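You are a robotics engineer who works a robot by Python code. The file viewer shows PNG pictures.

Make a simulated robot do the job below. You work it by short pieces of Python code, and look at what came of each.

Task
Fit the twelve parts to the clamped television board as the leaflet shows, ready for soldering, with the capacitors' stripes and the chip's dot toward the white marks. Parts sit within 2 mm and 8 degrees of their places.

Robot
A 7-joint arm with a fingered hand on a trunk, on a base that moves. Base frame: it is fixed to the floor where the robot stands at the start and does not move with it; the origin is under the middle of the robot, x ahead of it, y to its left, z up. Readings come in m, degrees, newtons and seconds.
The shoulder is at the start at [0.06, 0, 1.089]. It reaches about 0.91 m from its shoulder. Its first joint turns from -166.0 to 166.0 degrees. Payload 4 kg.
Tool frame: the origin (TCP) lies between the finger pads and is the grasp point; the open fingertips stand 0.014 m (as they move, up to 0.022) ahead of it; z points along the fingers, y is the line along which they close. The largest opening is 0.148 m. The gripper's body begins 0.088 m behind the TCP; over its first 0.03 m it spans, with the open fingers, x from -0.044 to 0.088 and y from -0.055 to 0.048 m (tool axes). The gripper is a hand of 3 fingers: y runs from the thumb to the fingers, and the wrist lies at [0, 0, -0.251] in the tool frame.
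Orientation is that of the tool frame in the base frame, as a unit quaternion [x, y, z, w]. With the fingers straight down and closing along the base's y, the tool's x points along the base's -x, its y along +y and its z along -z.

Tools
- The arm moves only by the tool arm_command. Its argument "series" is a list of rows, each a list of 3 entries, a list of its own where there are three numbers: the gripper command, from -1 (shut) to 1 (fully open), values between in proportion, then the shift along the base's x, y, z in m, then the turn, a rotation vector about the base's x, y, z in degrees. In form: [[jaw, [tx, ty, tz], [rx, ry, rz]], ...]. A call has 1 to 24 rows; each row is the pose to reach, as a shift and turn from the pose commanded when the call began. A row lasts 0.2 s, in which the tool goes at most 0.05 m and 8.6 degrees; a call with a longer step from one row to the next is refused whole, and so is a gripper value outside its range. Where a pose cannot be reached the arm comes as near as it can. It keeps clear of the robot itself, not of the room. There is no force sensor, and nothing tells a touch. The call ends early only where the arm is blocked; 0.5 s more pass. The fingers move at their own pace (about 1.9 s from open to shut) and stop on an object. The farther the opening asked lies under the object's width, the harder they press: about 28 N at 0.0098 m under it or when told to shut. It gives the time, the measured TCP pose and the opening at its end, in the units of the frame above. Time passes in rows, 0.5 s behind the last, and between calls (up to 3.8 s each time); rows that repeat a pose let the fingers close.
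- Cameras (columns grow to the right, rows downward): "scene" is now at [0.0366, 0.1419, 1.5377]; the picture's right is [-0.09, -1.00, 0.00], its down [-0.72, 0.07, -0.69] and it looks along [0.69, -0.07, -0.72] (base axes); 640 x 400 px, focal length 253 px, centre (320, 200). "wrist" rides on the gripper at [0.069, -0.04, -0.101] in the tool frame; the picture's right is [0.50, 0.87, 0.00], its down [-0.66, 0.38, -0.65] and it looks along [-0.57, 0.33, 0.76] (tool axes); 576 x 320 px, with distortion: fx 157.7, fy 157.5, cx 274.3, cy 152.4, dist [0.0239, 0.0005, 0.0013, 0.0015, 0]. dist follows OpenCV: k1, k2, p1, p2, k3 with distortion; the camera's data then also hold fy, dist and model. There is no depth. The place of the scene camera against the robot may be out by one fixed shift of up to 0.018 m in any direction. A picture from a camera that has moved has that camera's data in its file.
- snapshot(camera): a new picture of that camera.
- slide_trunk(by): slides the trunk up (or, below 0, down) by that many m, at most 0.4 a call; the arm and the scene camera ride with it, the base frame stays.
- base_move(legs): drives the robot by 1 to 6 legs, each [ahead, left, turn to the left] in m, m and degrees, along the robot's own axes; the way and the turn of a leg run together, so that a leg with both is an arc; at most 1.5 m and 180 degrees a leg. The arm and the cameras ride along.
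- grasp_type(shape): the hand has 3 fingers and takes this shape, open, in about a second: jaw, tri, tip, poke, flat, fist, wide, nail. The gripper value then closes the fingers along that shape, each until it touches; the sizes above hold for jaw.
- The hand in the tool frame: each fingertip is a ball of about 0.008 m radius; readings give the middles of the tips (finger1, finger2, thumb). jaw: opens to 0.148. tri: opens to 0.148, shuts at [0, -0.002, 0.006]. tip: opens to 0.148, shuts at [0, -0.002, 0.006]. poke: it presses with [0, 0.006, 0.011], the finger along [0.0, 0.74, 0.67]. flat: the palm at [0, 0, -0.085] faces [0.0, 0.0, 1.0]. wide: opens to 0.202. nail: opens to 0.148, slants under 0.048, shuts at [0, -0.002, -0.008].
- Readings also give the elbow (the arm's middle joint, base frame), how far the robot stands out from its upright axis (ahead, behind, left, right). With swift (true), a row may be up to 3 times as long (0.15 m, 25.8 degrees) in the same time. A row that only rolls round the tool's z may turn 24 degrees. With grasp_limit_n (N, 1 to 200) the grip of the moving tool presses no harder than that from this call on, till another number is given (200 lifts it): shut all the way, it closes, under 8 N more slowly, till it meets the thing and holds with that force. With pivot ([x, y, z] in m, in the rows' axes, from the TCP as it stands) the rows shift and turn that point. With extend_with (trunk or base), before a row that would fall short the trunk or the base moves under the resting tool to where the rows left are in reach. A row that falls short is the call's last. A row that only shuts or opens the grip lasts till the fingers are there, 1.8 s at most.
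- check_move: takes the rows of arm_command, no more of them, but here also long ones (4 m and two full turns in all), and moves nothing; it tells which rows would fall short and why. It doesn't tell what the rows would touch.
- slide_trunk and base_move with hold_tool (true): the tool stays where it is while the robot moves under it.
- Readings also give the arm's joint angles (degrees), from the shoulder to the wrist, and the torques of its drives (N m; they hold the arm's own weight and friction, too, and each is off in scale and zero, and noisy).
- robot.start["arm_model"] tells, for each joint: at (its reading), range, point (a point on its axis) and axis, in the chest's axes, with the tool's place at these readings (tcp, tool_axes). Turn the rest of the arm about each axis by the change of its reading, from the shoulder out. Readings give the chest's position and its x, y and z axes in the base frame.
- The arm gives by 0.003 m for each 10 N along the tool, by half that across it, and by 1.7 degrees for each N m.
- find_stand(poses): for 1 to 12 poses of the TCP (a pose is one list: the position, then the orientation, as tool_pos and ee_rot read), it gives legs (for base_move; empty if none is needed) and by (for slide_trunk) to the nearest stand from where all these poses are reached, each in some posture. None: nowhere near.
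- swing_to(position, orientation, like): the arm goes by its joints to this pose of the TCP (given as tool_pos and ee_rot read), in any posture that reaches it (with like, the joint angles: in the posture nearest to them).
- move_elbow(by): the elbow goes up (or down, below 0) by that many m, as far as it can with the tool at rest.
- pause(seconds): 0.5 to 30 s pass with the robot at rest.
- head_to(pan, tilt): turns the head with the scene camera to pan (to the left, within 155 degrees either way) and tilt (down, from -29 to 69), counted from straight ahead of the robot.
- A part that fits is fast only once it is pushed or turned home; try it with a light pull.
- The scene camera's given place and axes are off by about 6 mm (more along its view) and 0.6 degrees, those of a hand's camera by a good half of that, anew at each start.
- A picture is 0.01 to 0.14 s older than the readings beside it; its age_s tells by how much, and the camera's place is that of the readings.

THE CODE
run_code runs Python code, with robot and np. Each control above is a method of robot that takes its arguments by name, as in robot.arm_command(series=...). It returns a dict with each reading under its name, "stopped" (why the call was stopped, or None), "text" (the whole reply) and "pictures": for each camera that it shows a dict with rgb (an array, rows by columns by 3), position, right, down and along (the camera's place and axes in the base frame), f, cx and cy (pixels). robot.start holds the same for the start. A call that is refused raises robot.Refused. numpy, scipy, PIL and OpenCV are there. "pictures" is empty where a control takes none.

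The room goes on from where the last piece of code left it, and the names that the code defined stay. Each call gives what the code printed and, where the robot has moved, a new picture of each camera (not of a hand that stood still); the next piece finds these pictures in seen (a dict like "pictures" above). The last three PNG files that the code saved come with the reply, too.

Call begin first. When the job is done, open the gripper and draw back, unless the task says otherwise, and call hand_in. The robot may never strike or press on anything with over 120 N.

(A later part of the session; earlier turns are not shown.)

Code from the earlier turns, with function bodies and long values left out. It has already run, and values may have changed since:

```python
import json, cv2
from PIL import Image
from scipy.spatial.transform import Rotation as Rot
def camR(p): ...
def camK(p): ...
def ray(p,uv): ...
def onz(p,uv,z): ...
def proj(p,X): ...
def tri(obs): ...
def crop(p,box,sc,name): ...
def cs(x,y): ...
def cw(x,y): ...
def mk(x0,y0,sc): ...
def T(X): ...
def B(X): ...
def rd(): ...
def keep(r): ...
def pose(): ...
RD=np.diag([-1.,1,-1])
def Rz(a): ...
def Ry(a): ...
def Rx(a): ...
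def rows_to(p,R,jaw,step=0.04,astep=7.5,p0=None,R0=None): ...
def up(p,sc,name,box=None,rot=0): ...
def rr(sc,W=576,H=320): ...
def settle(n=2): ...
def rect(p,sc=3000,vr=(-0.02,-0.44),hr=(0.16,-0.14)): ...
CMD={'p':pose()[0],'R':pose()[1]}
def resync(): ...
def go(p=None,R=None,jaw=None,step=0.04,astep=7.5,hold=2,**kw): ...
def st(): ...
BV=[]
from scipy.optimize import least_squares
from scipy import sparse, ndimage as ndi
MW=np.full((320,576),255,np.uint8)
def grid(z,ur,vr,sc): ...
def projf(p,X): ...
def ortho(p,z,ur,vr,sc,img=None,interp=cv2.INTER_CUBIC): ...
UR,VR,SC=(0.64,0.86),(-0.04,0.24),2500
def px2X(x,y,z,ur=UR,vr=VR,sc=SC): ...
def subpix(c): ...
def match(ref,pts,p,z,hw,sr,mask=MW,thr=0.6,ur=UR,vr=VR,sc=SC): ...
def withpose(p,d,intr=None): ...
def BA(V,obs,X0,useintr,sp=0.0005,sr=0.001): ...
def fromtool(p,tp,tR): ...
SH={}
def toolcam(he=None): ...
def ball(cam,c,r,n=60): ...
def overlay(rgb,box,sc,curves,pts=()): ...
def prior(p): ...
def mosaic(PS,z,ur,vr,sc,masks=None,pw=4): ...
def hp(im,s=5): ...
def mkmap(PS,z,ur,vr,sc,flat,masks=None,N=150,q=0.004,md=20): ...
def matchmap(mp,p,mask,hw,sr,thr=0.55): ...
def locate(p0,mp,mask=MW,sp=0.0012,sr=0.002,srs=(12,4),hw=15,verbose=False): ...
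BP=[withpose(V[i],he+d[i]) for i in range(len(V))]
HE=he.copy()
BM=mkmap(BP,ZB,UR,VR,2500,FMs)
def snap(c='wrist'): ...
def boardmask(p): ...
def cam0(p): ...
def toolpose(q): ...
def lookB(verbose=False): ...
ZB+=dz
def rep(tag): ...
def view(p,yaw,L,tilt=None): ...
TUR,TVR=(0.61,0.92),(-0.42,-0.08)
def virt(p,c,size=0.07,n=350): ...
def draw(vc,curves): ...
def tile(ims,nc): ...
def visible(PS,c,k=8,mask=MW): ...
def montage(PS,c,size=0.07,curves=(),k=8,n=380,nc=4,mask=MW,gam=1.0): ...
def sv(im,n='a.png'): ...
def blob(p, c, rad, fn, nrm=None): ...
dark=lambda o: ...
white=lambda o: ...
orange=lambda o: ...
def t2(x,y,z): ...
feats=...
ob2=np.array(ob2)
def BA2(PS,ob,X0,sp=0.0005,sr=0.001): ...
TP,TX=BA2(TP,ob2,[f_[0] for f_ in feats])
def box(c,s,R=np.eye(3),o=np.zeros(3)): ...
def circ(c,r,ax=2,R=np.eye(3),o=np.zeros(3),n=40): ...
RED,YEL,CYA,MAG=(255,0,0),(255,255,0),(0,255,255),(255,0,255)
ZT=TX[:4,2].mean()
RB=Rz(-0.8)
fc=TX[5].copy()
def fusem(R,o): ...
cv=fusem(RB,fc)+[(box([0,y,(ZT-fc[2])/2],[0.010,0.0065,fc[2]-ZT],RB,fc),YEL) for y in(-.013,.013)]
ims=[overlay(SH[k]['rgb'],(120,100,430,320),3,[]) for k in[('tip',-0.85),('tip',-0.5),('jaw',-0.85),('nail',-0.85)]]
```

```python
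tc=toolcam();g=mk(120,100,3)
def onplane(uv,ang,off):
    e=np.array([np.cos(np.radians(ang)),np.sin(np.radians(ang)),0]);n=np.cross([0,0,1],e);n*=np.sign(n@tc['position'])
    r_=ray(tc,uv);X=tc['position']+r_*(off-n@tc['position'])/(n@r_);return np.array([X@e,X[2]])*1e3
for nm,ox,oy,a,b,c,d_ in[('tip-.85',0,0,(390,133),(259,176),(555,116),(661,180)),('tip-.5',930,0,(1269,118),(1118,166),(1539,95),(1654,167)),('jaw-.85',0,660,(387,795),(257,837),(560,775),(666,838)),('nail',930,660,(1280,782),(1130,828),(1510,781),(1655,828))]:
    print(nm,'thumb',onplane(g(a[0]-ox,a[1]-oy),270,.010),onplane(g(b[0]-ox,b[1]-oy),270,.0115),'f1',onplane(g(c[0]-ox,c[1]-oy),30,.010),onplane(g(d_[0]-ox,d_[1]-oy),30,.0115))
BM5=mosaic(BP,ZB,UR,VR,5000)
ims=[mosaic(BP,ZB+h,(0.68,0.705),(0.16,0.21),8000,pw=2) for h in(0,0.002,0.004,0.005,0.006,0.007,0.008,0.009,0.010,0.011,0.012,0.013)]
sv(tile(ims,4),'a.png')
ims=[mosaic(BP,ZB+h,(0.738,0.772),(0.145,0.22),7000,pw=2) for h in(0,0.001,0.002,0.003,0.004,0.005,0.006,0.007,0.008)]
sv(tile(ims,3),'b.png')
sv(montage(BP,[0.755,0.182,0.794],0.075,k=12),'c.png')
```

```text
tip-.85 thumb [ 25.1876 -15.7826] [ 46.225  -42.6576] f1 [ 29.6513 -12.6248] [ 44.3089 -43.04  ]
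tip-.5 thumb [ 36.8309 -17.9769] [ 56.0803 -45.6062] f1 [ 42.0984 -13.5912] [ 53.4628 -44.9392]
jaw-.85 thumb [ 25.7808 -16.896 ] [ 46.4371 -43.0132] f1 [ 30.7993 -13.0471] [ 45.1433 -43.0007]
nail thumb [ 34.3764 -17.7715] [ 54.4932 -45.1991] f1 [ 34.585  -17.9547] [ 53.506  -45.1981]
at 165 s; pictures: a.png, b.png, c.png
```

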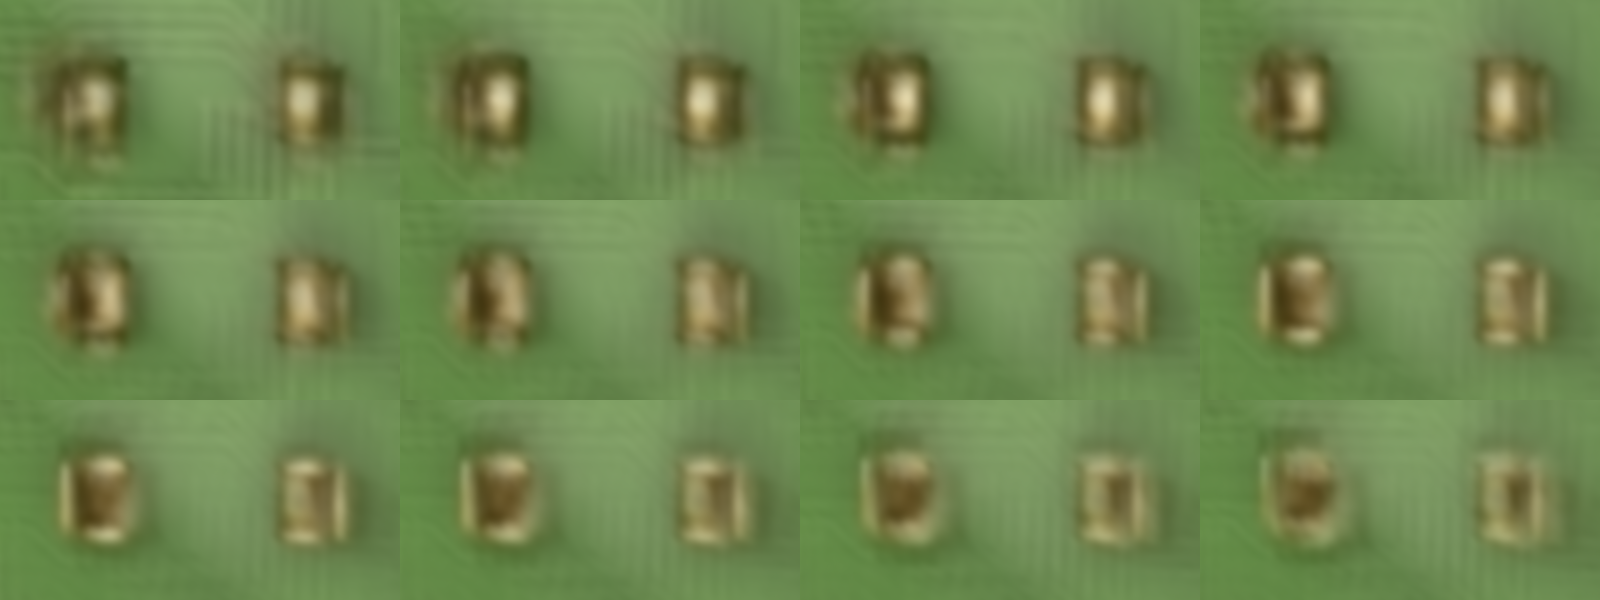

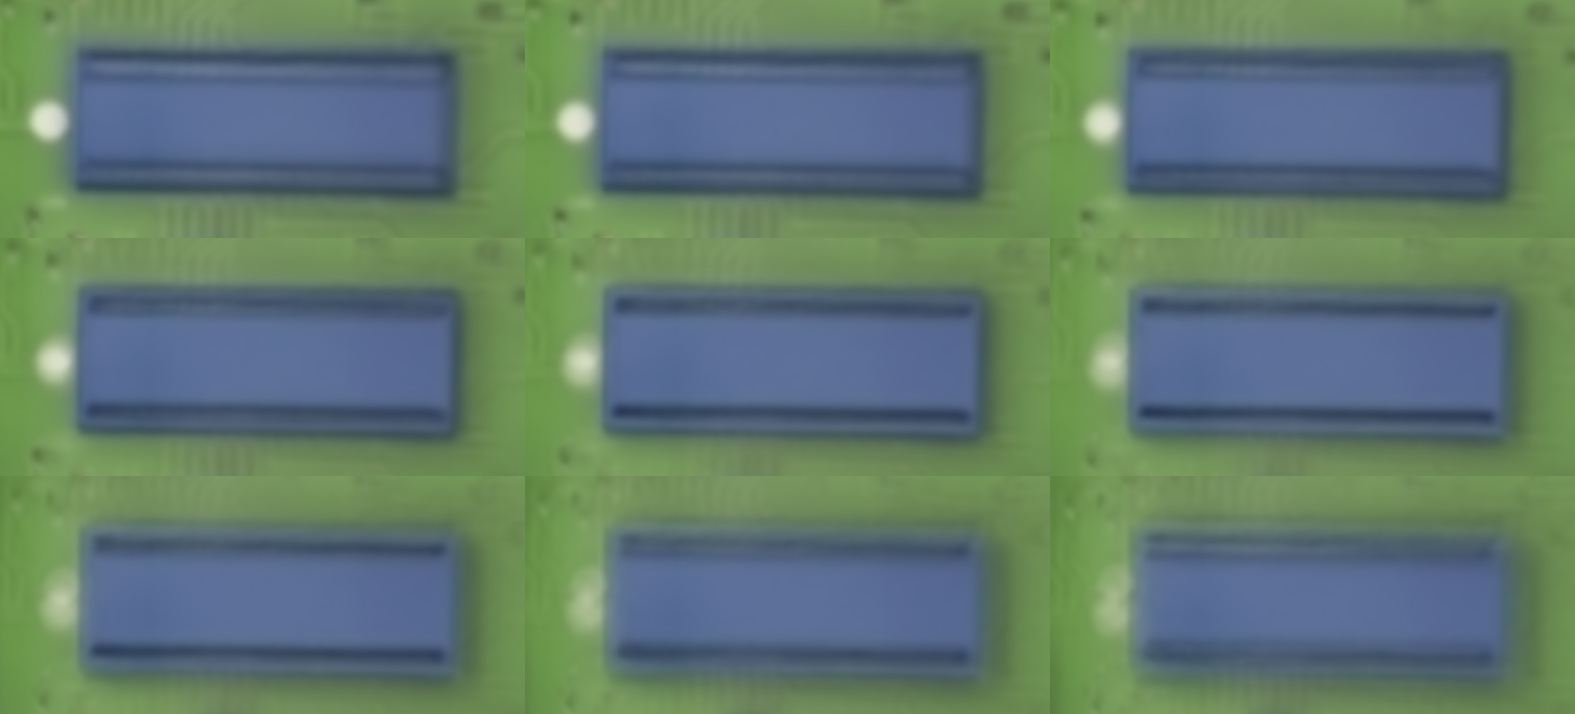

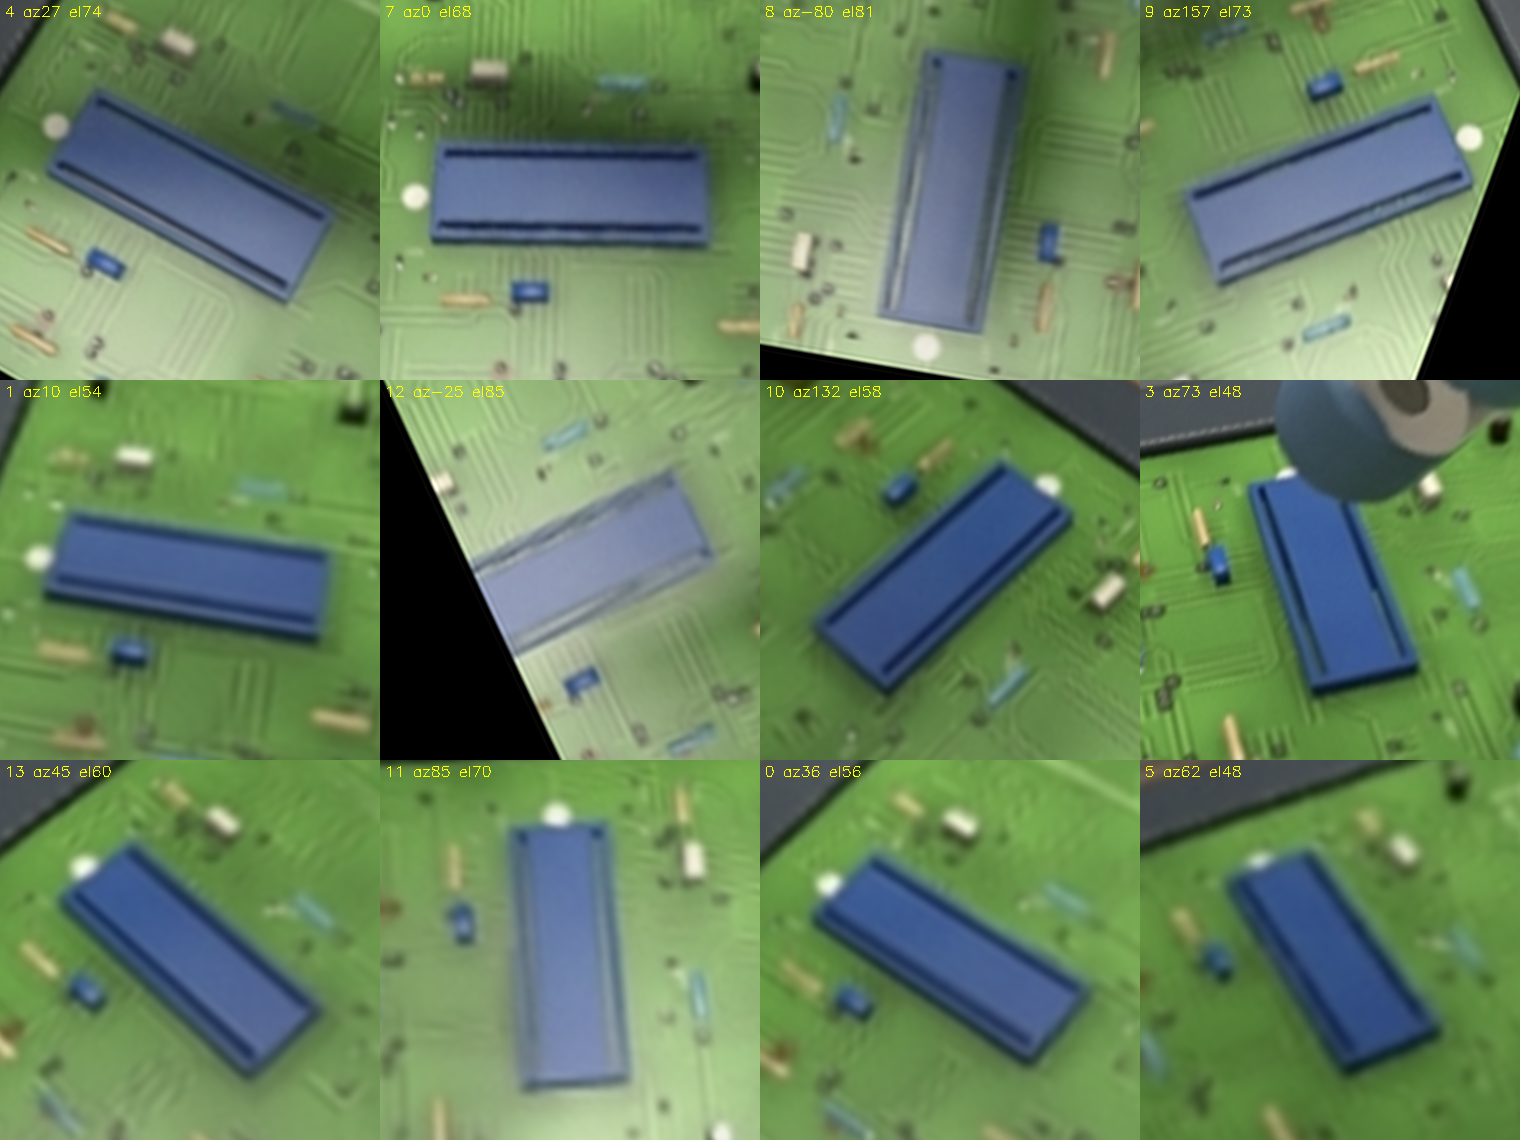

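```python
gray=BM5.astype(float).mean(2)
def hole(x,y):
    for it in range(4):
        sub=cv2.getRectSubPix(gray.astype(np.float32),(15,15),(x,y));yy,xx=np.mgrid[-7:8,-7:8]
        w=np.maximum(np.percentile(sub[np.hypot(xx,yy)<7.3],55)-sub,0)*(np.hypot(xx,yy)<6.5)
        x+=(w*xx).sum()/w.sum();y+=(w*yy).sum()/w.sum()
    return px2X(x,y,ZB,UR,VR,5000)
HP=dict(tuner=[(180,205),(355,208),(411,209)],red=[(577,222),(615,222)],purple=[(802,225),(840,226)],fly=[(1167,166),(1080,274),(1190,276)],xtal=[(580,522),(621,523)],green=[(812,526),(850,526)],sink=[(1051,510),(1211,512),(1130,573)],choke=[(506,821),(606,823)],big=[(801,826),(851,827)],trafo=[(1157,771),(1060,889),(1190,892)])
H={k:np.array([hole(*a) for a in v]) for k,v in HP.items()}
ang=np.degrees(np.arctan2(-(H['tuner'][0]-H['purple'].mean(0))[0],(H['tuner'][0]-H['purple'].mean(0))[1]))
ang2=np.degrees(np.arctan2(-(H['choke'][0]-H['big'].mean(0))[0],(H['choke'][0]-H['big'].mean(0))[1]));print(ang,ang2)
ANG=ang*.7+ang2*.3;RB=Rz(ANG);O_=H['green'].mean(0)
for k,v in H.items(): print(k,v.mean(0),(((v-O_)@RB)[:,:2]*1e3).round(2).tolist())
print('clip',(np.array([0.6924,0.18456,ZB])-O_)@RB*1e3)
sock=np.array([0.772-(360-238)/7000,0.22-(1318-1050)/7000,ZB+0.005]);print('sock',sock,(sock-O_)@RB*1e3)
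im=BM5.copy()
for v in H.values():
    for X_ in v: cv2.drawMarker(im,(int(round((VR[1]-X_[1])*5000)),int(round((UR[1]-X_[0])*5000))),RED,cv2.MARKER_CROSS,5,1)
sv(im)
def orange2(o):
    c=(o[...,0]-o[...,1])/(o[...,0]+o[...,1]+20);return np.clip(c-np.median(c),0,0.14)
o_=[(p,blob(p,fc,0.015,orange2)) for p in TP];print(tri([a for a in o_ if a[1] is not None]))
ims=[mosaic(TP,0.7773+h,(0.657,0.682),(-0.2985,-0.2485),8000,pw=2) for h in(0,0.004,0.006,0.007,0.008,0.009,0.010,0.011,0.012,0.013,0.014,0.015)]
sv(tile(ims,4),'b.png')
```

```text
-1.6759588319644003 -0.8411676890075006
tuner [0.8183 0.177  0.7908] [[60.52, 131.59], [60.97, 96.64], [61.03, 85.65]]
red [0.8155 0.121  0.7908] [[59.39, 52.37], [59.47, 44.87]]
purple [0.8149 0.0761 0.7908] [[59.95, 7.45], [59.97, -0.02]]
fly [0.8124 0.0111 0.7908] [[73.75, -65.08], [51.6, -48.41], [51.73, -70.48]]
xtal [0.7556 0.1199 0.7908] [[-0.52, 49.98], [-0.42, 42.03]]
green [0.7549 0.0739 0.7908] [[-0.05, 3.75], [0.05, -3.75]]
sink [0.7538 0.0139 0.7908] [[4.35, -43.96], [4.76, -75.94], [-7.86, -60.08]]
choke [0.6957 0.1288 0.7908] [[-60.67, 63.41], [-60.47, 43.38]]
big [0.6949 0.0747 0.7908] [[-60.08, 4.35], [-59.95, -5.63]]
trafo [0.69   0.0128 0.7908] [[-47.32, -66.46], [-71.52, -47.81], [-71.32, -73.76]]
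clip [-65.2284 109.0832   0.    ]
sock [0.7546 0.1817 0.7958] [ -3.0054 107.785    5.    ]
(array([ 0.6703, -0.2738,  0.7882]), [1.3, 1.5, 1.3, 0.7, 0.9, 0.7, 0.6, 0.8, 0.6, 0.7, 0.8, 0.8])
at 165 s; pictures: a.png, b.png
```

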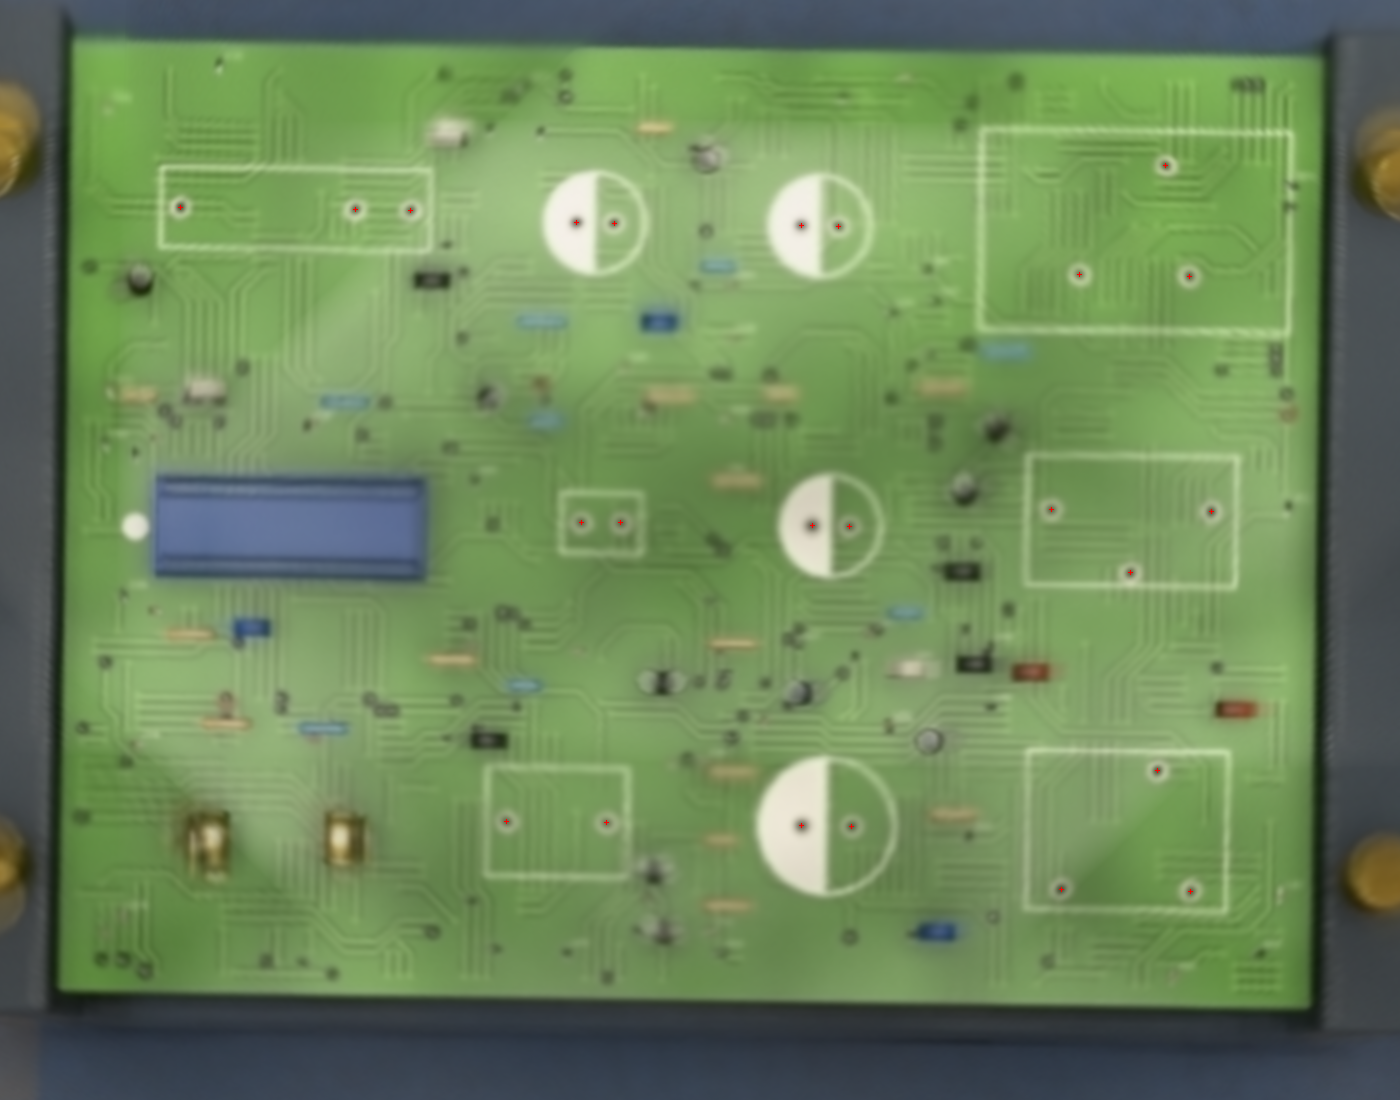

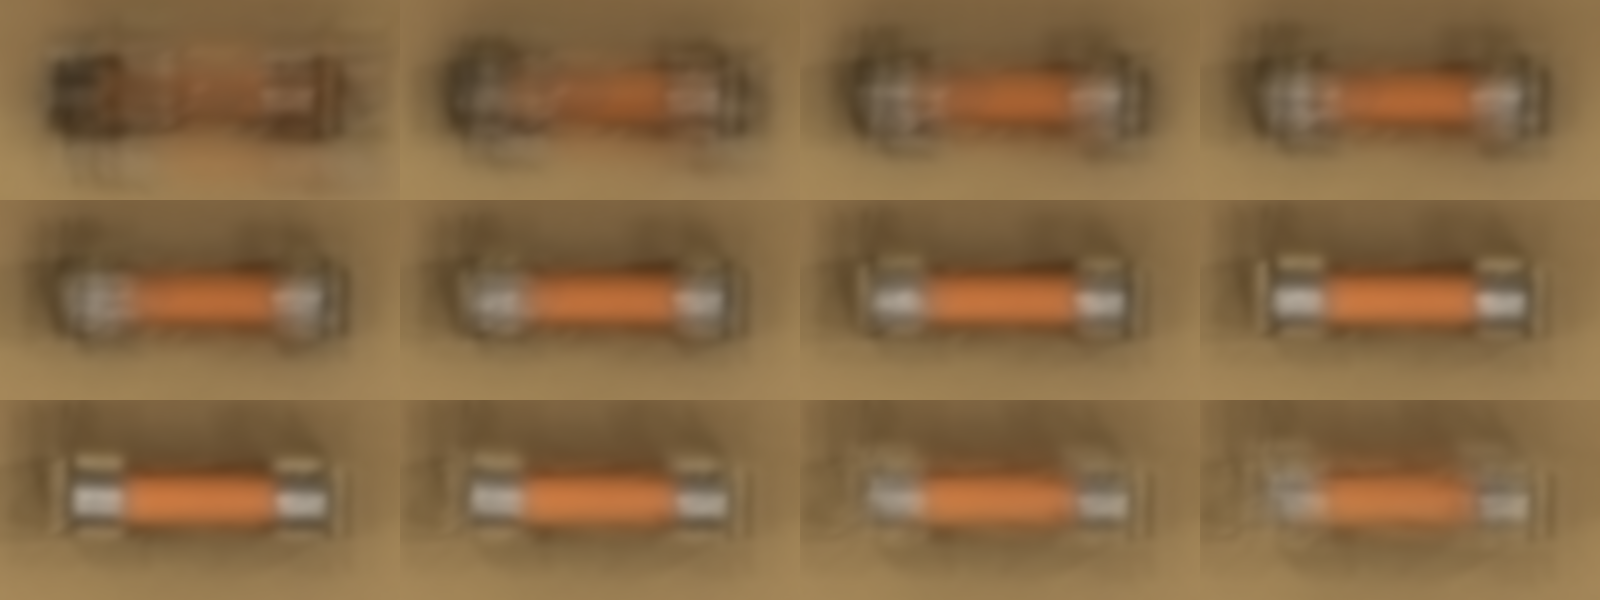

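```python
ANG=-0.77;RB=Rz(ANG);ZT=0.7773
FUSE=np.array([0.6697,-0.2737,0.7880]);CLIP=np.array([0.6924,0.18456,ZB])
def jw(gap): return float(np.clip(gap/0.074-1,-1,1))
def lookT():
    p=snap();q=cam0(p);q['P'],q['R']=toolpose(q);return q
OFF={'p':np.array([1.2,1.2,-2.8])*1e-3,'w':np.zeros(3)}
def upd(q,a=1.0):
    OFF['p']=(1-a)*OFF['p']+a*(q['P']-CMD['p']);OFF['w']=(1-a)*OFF['w']+a*Rot.from_matrix(q['R']@CMD['R'].T).as_rotvec()
def goT(P,R,**kw):
    return go(np.array(P)-OFF['p'],Rot.from_rotvec(-OFF['w']).as_matrix()@R,**kw)
def tipsW(q): return [q['P']+q['R']@np.array(t) for t in q['tips']]
def ballW(q,c,r=0.008,n=50):
    d=c-q['position'];d/=np.linalg.norm(d);a=np.cross(d,[1,0,0.1]);a/=np.linalg.norm(a);b=np.cross(d,a);t=np.linspace(0,2*np.pi,n)
    return c+r*(np.cos(t)[:,None]*a+np.sin(t)[:,None]*b)
def show(q,c,size,curves,name='a.png',n=760,gam=1.0,balls=True):
    vc=virt(q,c,size,n);vc['rgb']=(255*(vc['rgb']/255.)**gam).astype(np.uint8)
    cv=list(curves)+([(ballW(q,t),RED) for t in tipsW(q)] if balls else [])
    im=np.hstack([vc['rgb'],draw(vc,cv)])
    if name: sv(im,name)
    return im
keep(robot.grasp_type(shape='tip'));go(jaw=jw(0.016))
RF=RB@Rx(-48)@RD;PF=np.array([0,0.00635,0.006])
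goT(FUSE+[0,0,0.06]-RF@PF,RF,hold=3);q=lookT();upd(q,0.5);st()
goT(FUSE+[0,0,0.02]-RF@PF,RF,hold=3,step=0.015);q=lookT();upd(q,0.5);st();print(q['P']+q['R']@PF-FUSE,OFF,q['tips'])
show(q,FUSE+[0,0,0.008],0.08,fusem(RB,FUSE));
```

```text
t 171.6 p [ 0.6694 -0.2736  0.8578] err mm [ 0.9  1.1 -1.7] rerr [ 0.08 -0.11  0.07] gap 0.0169 q [-19.3, 49.5, -27.7, 108.1, -48.7, 37.5, -46.5]
t 172.9 p [ 0.6687 -0.2731  0.8176] err mm [ 0.1  1.9 -1.7] rerr [ 0.11 -0.18  0.11] gap 0.0169 q [-19.3, 55.7, -27.6, 106.4, -49.2, 34.4, -42.3]
[-0.0014  0.001   0.0201] {'p': array([ 0.0003,  0.002 , -0.0026]), 'w': array([ 0.0011, -0.0025,  0.0011])} [[0.0136, 0.008, 0.0062], [-0.013, 0.0077, 0.0064], [0.0009, -0.0165, 0.0062]]
at 173 s; pictures: scene, wrist, a.png
```

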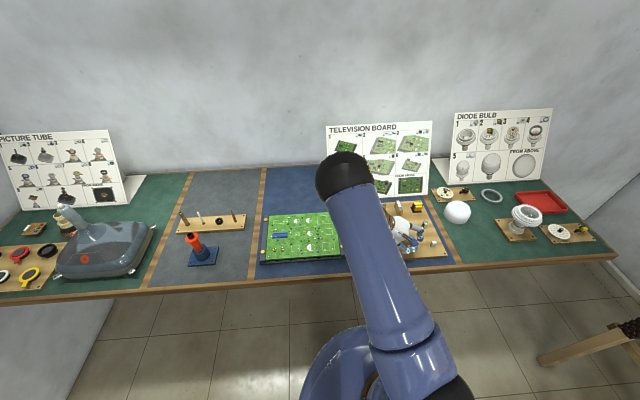

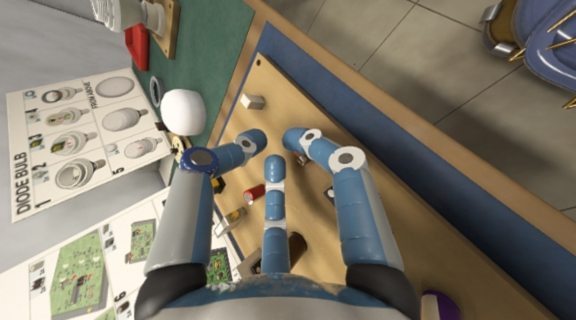

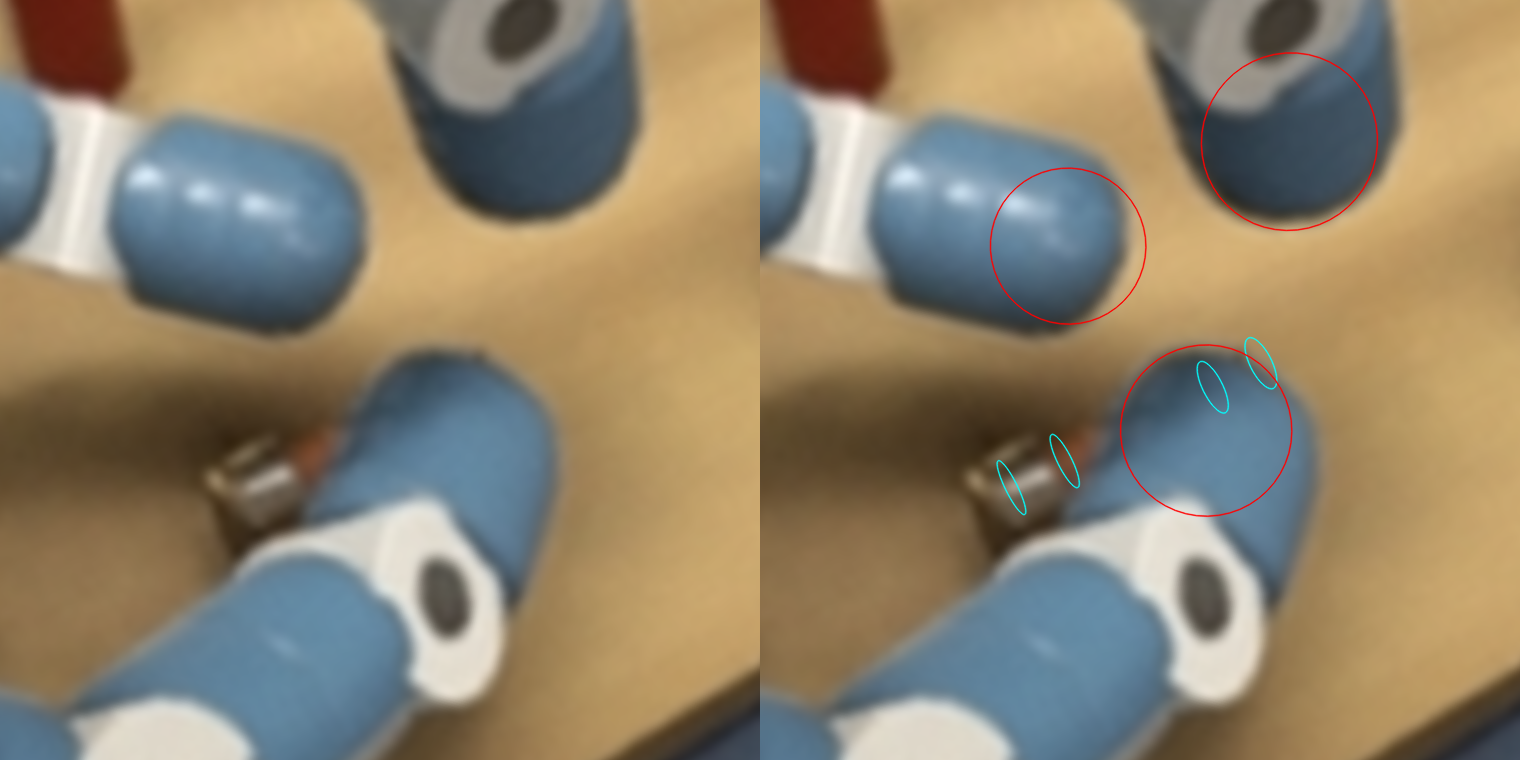

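```python
qF=q
goT(FUSE+[0,0,0.09]-RF@PF,RF,hold=1)
CAL=[]
for P,R in[([0.72,0.10,0.85],RF),([0.70,0.13,0.83],RF),([0.74,0.08,0.84],RF),([0.74,0.10,0.85],RB@RD),([0.74,0.10,0.86],RB@Rx(40)@Rz(-60)@RD),([0.72,0.13,0.84],RB@Rx(40)@Rz(-60)@RD),([0.74,0.1,0.85],Ry(35)@Rz(-30)@RD),([0.72,0.12,0.84],Ry(35)@Rz(-30)@RD),([0.74,0.10,0.85],Rz(-30)@RD)]:
    goT(P,R,hold=4);q=lookB(True);CAL.append(q);print('   ',((q['P']-CMD['p'])*1e3).round(1),((q['tp']-CMD['p'])*1e3).round(1))
```

```text
loc n 55 / 56 med 0.1 shift mm [-0.42 -1.76 -0.21] deg [-0.04 -0.02  0.05]
    [-0.3  0.5 -3.9] [ 0.2  1.4 -4. ]
loc n 41 / 46 med 0.13 shift mm [-0.32 -1.33 -0.43] deg [-0.05 -0.14  0.05]
    [ 0.9  1.4 -3. ] [ 1.5  2.6 -2.4]
loc n 51 / 53 med 0.1 shift mm [-0.79 -1.84  0.59] deg [-0.14 -0.05 -0.05]
    [ 0.4  0.5 -3.5] [ 0.6  1.9 -4.8]
loc n 71 / 72 med 0.1 shift mm [-0.42 -0.01 -0.19] deg [-0.03 -0.04 -0.01]
    [ 1.8  1.2 -2.2] [ 2.1  1.4 -2.4]
loc n 59 / 62 med 0.14 shift mm [-0.3   0.03 -0.38] deg [-0.    0.05  0.03]
    [ 1.2  2.3 -2.2] [ 1.6  1.8 -0.9]
loc n 48 / 51 med 0.13 shift mm [-0.54  0.39  0.23] deg [0.01 0.03 0.05]
    [ 1.9  2.  -2.5] [ 2.9  0.8 -2.1]
t: 188.0
tool_pos: [0.6785, 0.3086, 0.8477]
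ee_rot: [0.139, 0.948, -0.083, -0.273]
finger_gap: 0.0174
shape: tip
fingertips: [[0.0136, 0.008, 0.0062], [-0.013, 0.0077, 0.0064], [0.0009, -0.0165, 0.0062]]
joint angles: [-12.2, 87.6, 7.5, 11.6, 5.1, 111.7, -41.6]
joint torques: [0.31, -21.97, 0.5, -5.18, 0.29, 0.66, -0.06]
elbow: [0.5332, 0.1689, 1.0736]
out of reach, approached as far as the arm can: row 8 (row 8: the arm is stretched; short by 0.003 m and 5.0 degrees)
joints allow a turn about the tool's z of: [210.0, -130.0]
trunk travel left (down, up): [-0.524, 0.066]
robot x, y, heading: [0.1848, -0.0183, 16.8]
stands out: [0.765, 0.345, 0.328, 0.289]
chest position: [0.1817, -0.0177, 1.0945]
chest axes: [[0.9574, 0.2888, -0.0003], [-0.2888, 0.9574, -0.0002], [0.0002, 0.0002, 1.0]]
head pan, tilt: [-5.4, 46.0]
loc n 55 / 57 med 0.11 shift mm [-1.12 -0.62  0.3 ] deg [ 0.02  0.05 -0.1 ]
    [-0.5 -0.7  0.3] [0. 0. 0.]
loc n 53 / 54 med 0.11 shift mm [-0.98 -0.51  0.47] deg [ 0.07 -0.06 -0.05]
    [-1.3 -1.2  1.9] [ 0.2 -0.7  1.9]
loc n 61 / 64 med 0.14 shift mm [-0.02 -0.67  0.  ] deg [0.01 0.02 0.01]
    [ 0.5 -0.9  1.2] [ 0.9 -0.5  1.1]
at 191 s; pictures: scene, wrist
```

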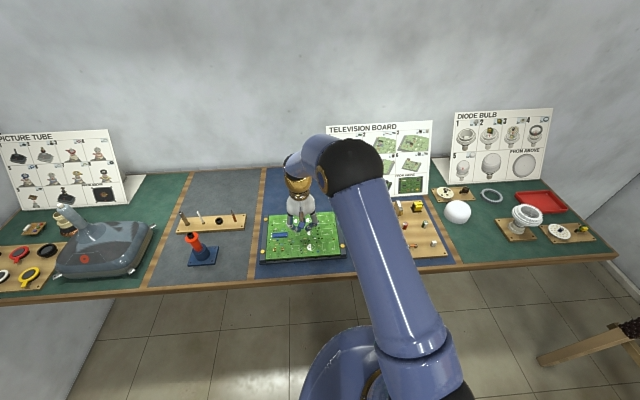

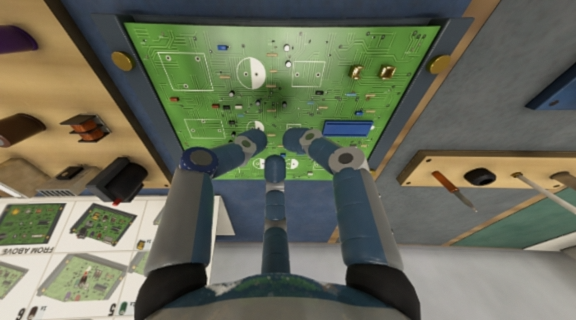

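```python
A=[];b=[]
for q in CAL:
    p0=None
ALL=[(cam0(p),locate(cam0(p),BM)) for p in BV]
def raw(q):
    # undo: rebuild the prior from the stored located camera
    return withpose(q,-q['d'])
ALL+=[(raw(q),q) for q in CAL]
for p0,q in ALL:
    R=toolpose(q)[1];A.append(np.c_[R,np.eye(3)]);b.append(q['position']-p0['position'])
A=np.vstack(A);b=np.concatenate(b);x=np.linalg.lstsq(A,b,rcond=None)[0];res=b-A@x
print('cam offset in tool',x[:3]*1e3,'map offset',x[3:]*1e3,'sd',np.sqrt(np.diag(np.linalg.inv(A.T@A)))*res.std()*1e3,res.std()*1e3)
print('rot',np.degrees(np.mean([q['d'][3:] for _,q in ALL],0)))
print(Rot.from_matrix(CAL[-1]['R']@CMD['R'].T).as_rotvec(degrees=True))
```

```text
cam offset in tool [ 0.0347 -0.1206  1.3577] map offset [-0.1529 -0.1836  1.2352] sd [0.1111 0.1058 0.2383 0.1061 0.1024 0.242 ] 0.4210420768425699
rot [-0.0121  0.0048  0.0035]
[0.0208 0.0093 0.1264]
at 191 s; pictures: none, as the robot has not moved
```

```python
HE[:3]+=camR(toolcam(np.zeros(6)))@np.array([0,-0.0001,0.00133]);dz=-0.0013
ZB+=dz;BM['z']=ZB;ZT+=dz
for L in(BP,TP):
    for p in L: p['position']=p['position']+[0,0,dz]
for X_ in[FUSE,CLIP,sock]+list(H.values()): X_[...,2]+=dz
TX[:,2]+=dz
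q=lookB(True);upd(q);print(OFF)
goT([0.70,-0.1,0.88],RB@Rx(-24)@RD,hold=0)
goT(FUSE+[0,0,0.07]-RF@PF,RF,hold=3);q=lookT();upd(q,0.5);print(OFF)
goT(FUSE+[0,0,0.02]-RF@PF,RF,hold=3,step=0.015);q=lookT();upd(q,0.4);print(OFF)
goT(FUSE+[0,0,0.009]-RF@PF,RF,hold=3,step=0.015);q=lookT();upd(q,0.35);print(OFF)
print(q['P']+q['R']@PF-FUSE,q['tq'])
show(q,FUSE+[0,0,0.004],0.08,fusem(RB,FUSE));
```

```text
loc n 61 / 66 med 0.15 shift mm [ 0.04 -0.59  0.04] deg [0.01 0.02 0.01]
{'p': array([ 0.0005, -0.0008,  0.0012]), 'w': array([0.0004, 0.0002, 0.0022])}
{'p': array([ 0.0004, -0.0004,  0.0019]), 'w': array([0.0014, 0.0028, 0.0021])}
{'p': array([ 0.0008, -0.001 ,  0.0018]), 'w': array([0.001 , 0.0019, 0.0025])}
{'p': array([ 0.001 , -0.0012,  0.0018]), 'w': array([0.001 , 0.0014, 0.003 ])}
[ 0.0007 -0.0007  0.0091] [0.26, -16.29, -3.78, -2.12, -0.29, 0.62, -0.05]
at 197 s; pictures: scene, wrist, a.png
```

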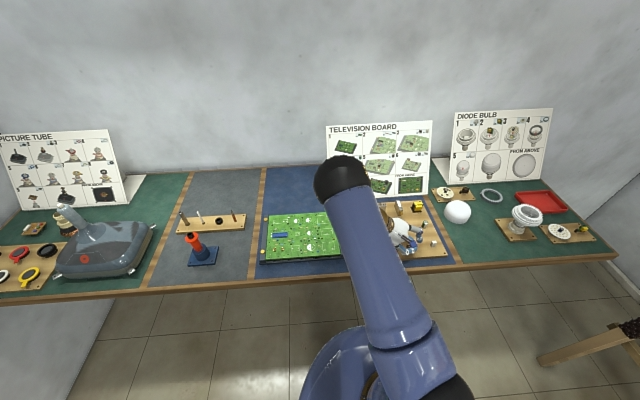

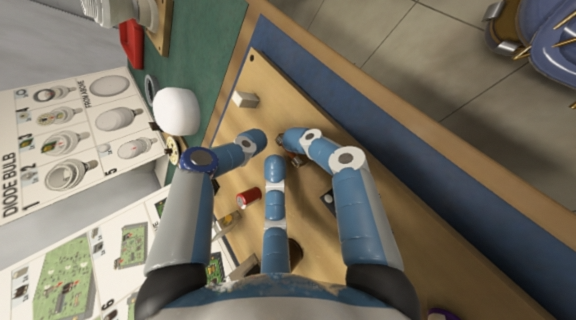

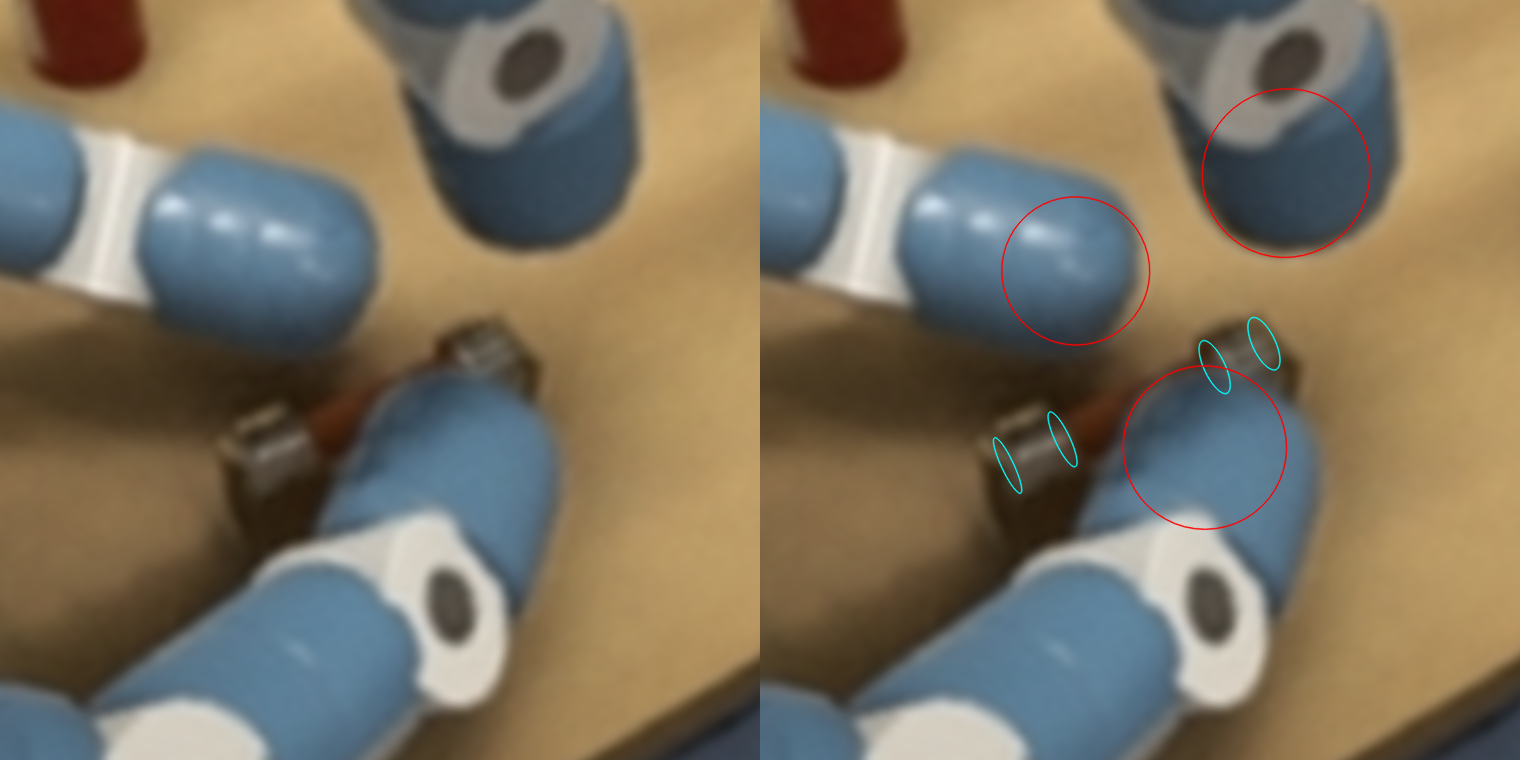

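```python
go(jaw=jw(0.020),hold=1)
G=FUSE+[0,-0.001,0.0012]
for h in(0.003,0):
    goT(G+[0,0,h]-RF@PF,RF,hold=3,step=0.004);q=lookT();print((q['P']+q['R']@PF-FUSE)*1e3,q['tq'],q['tips'])
a=show(q,FUSE+[0,0,0.004],0.07,fusem(RB,FUSE),None,n=600)
for g_ in(0.0135,0.0100,0.0065):
    go(jaw=jw(g_),hold=4,grasp_limit_n=6);q=lookT();print(g_,rd()['finger_gap'],(q['P']+q['R']@PF-FUSE)*1e3,q['tq'],q['tips'])
b=show(q,FUSE+[0,0,0.004],0.07,fusem(RB,FUSE),None,n=600);sv(np.vstack([a,b]))
```

```text
[1.6641 0.1333 4.1525] [0.26, -16.16, -3.92, -2.19, -0.28, 0.59, -0.04] [[0.016, 0.0095, 0.0062], [-0.0161, 0.0083, 0.0058], [0.0, -0.0185, 0.0059]]
[0.4535 0.4311 0.6354] [0.42, -15.65, -3.87, -2.31, -0.29, 0.56, -0.07] [[0.016, 0.0095, 0.0062], [-0.0161, 0.0083, 0.0058], [0.0, -0.0185, 0.0059]]
0.0135 0.0119 [0.4542 0.4326 0.6851] [0.33, -15.94, -3.87, -2.25, -0.27, 0.62, -0.06] [[0.0136, 0.0073, 0.0051], [-0.0123, 0.0072, 0.0071], [0.0005, -0.0154, 0.006]]
0.01 0.0088 [0.4542 0.4326 0.6851] [0.32, -16.01, -3.87, -2.3, -0.28, 0.61, -0.06] [[0.0113, 0.0074, 0.0061], [-0.0123, 0.0072, 0.0071], [-0.0003, -0.0128, 0.0063]]
0.0065 0.0058 [0.3577 0.4596 0.7854] [0.24, -15.88, -3.8, -2.15, -0.28, 0.52, -0.03] [[0.0105, 0.0056, 0.0061], [-0.0104, 0.005, 0.0062], [-0.0005, -0.0115, 0.0062]]
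at 204 s; pictures: scene, wrist, a.png
```

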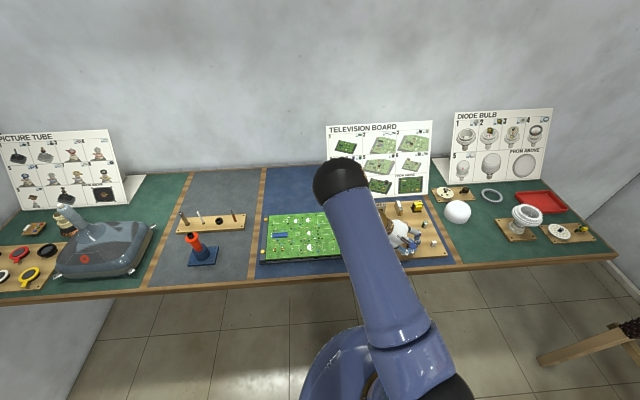

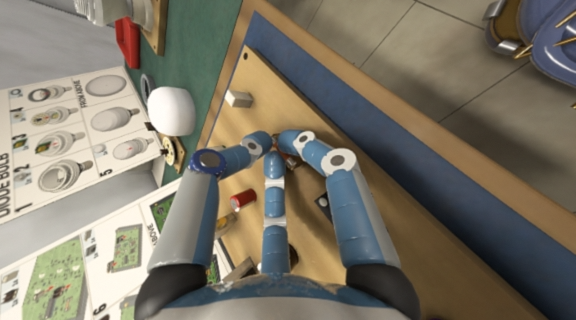

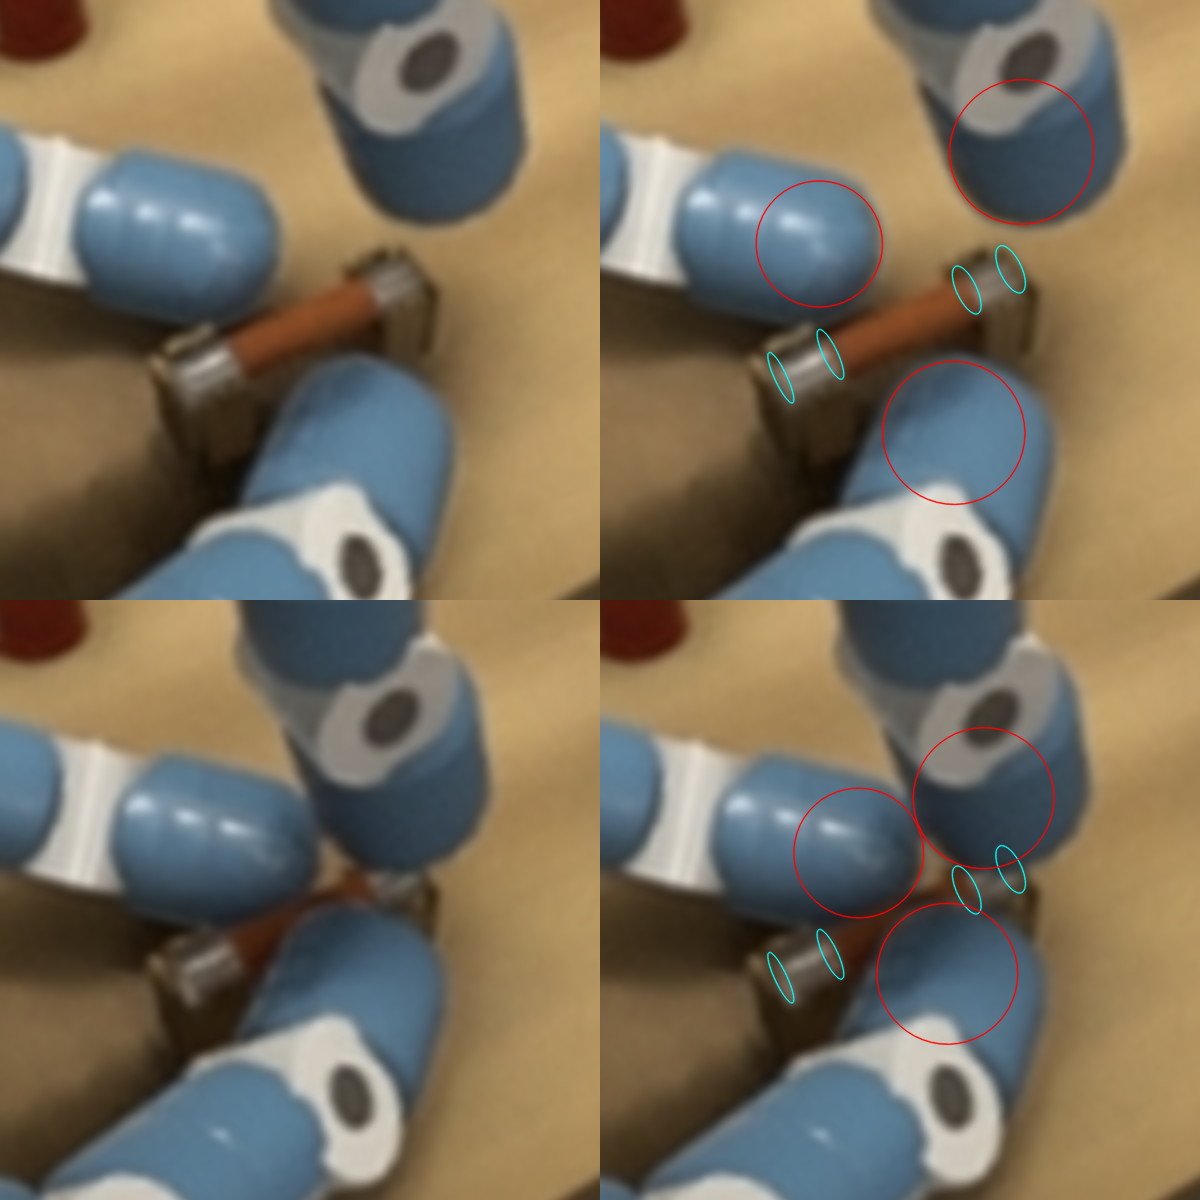

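```python
go(jaw=jw(0.0033),hold=4,grasp_limit_n=6);q=lookT();print(rd()['finger_gap'],q['tips'])
fin=q['R'].T@(FUSE-q['P']);fR=q['R'].T@RB;print('fuse in tool',fin*1e3)
a=show(q,FUSE+[0,0,0.004],0.07,fusem(RB,FUSE),None,n=600,balls=False)
go(CMD['p']+[0,0,0.005],step=0.0015,hold=3);q=lookT();print(rd()['finger_gap'],q['tips'],q['tq'])
c=q['P']+q['R']@fin
b=show(q,c+[0,0,0.004],0.07,fusem(q['R']@fR,c),None,n=600,balls=False);sv(np.vstack([a,b]))
```

```text
0.0028 [[0.0087, 0.005, 0.0068], [-0.0083, 0.0052, 0.0069], [0.0003, -0.0106, 0.0059]]
fuse in tool [0.3154 6.6626 7.2025]
0.0033 [[0.009, 0.0052, 0.0063], [-0.0083, 0.0055, 0.0066], [0.0003, -0.0106, 0.0059]] [0.22, -15.73, -3.68, -2.4, -0.29, 0.66, -0.03]
at 207 s; pictures: scene, wrist, a.png
```

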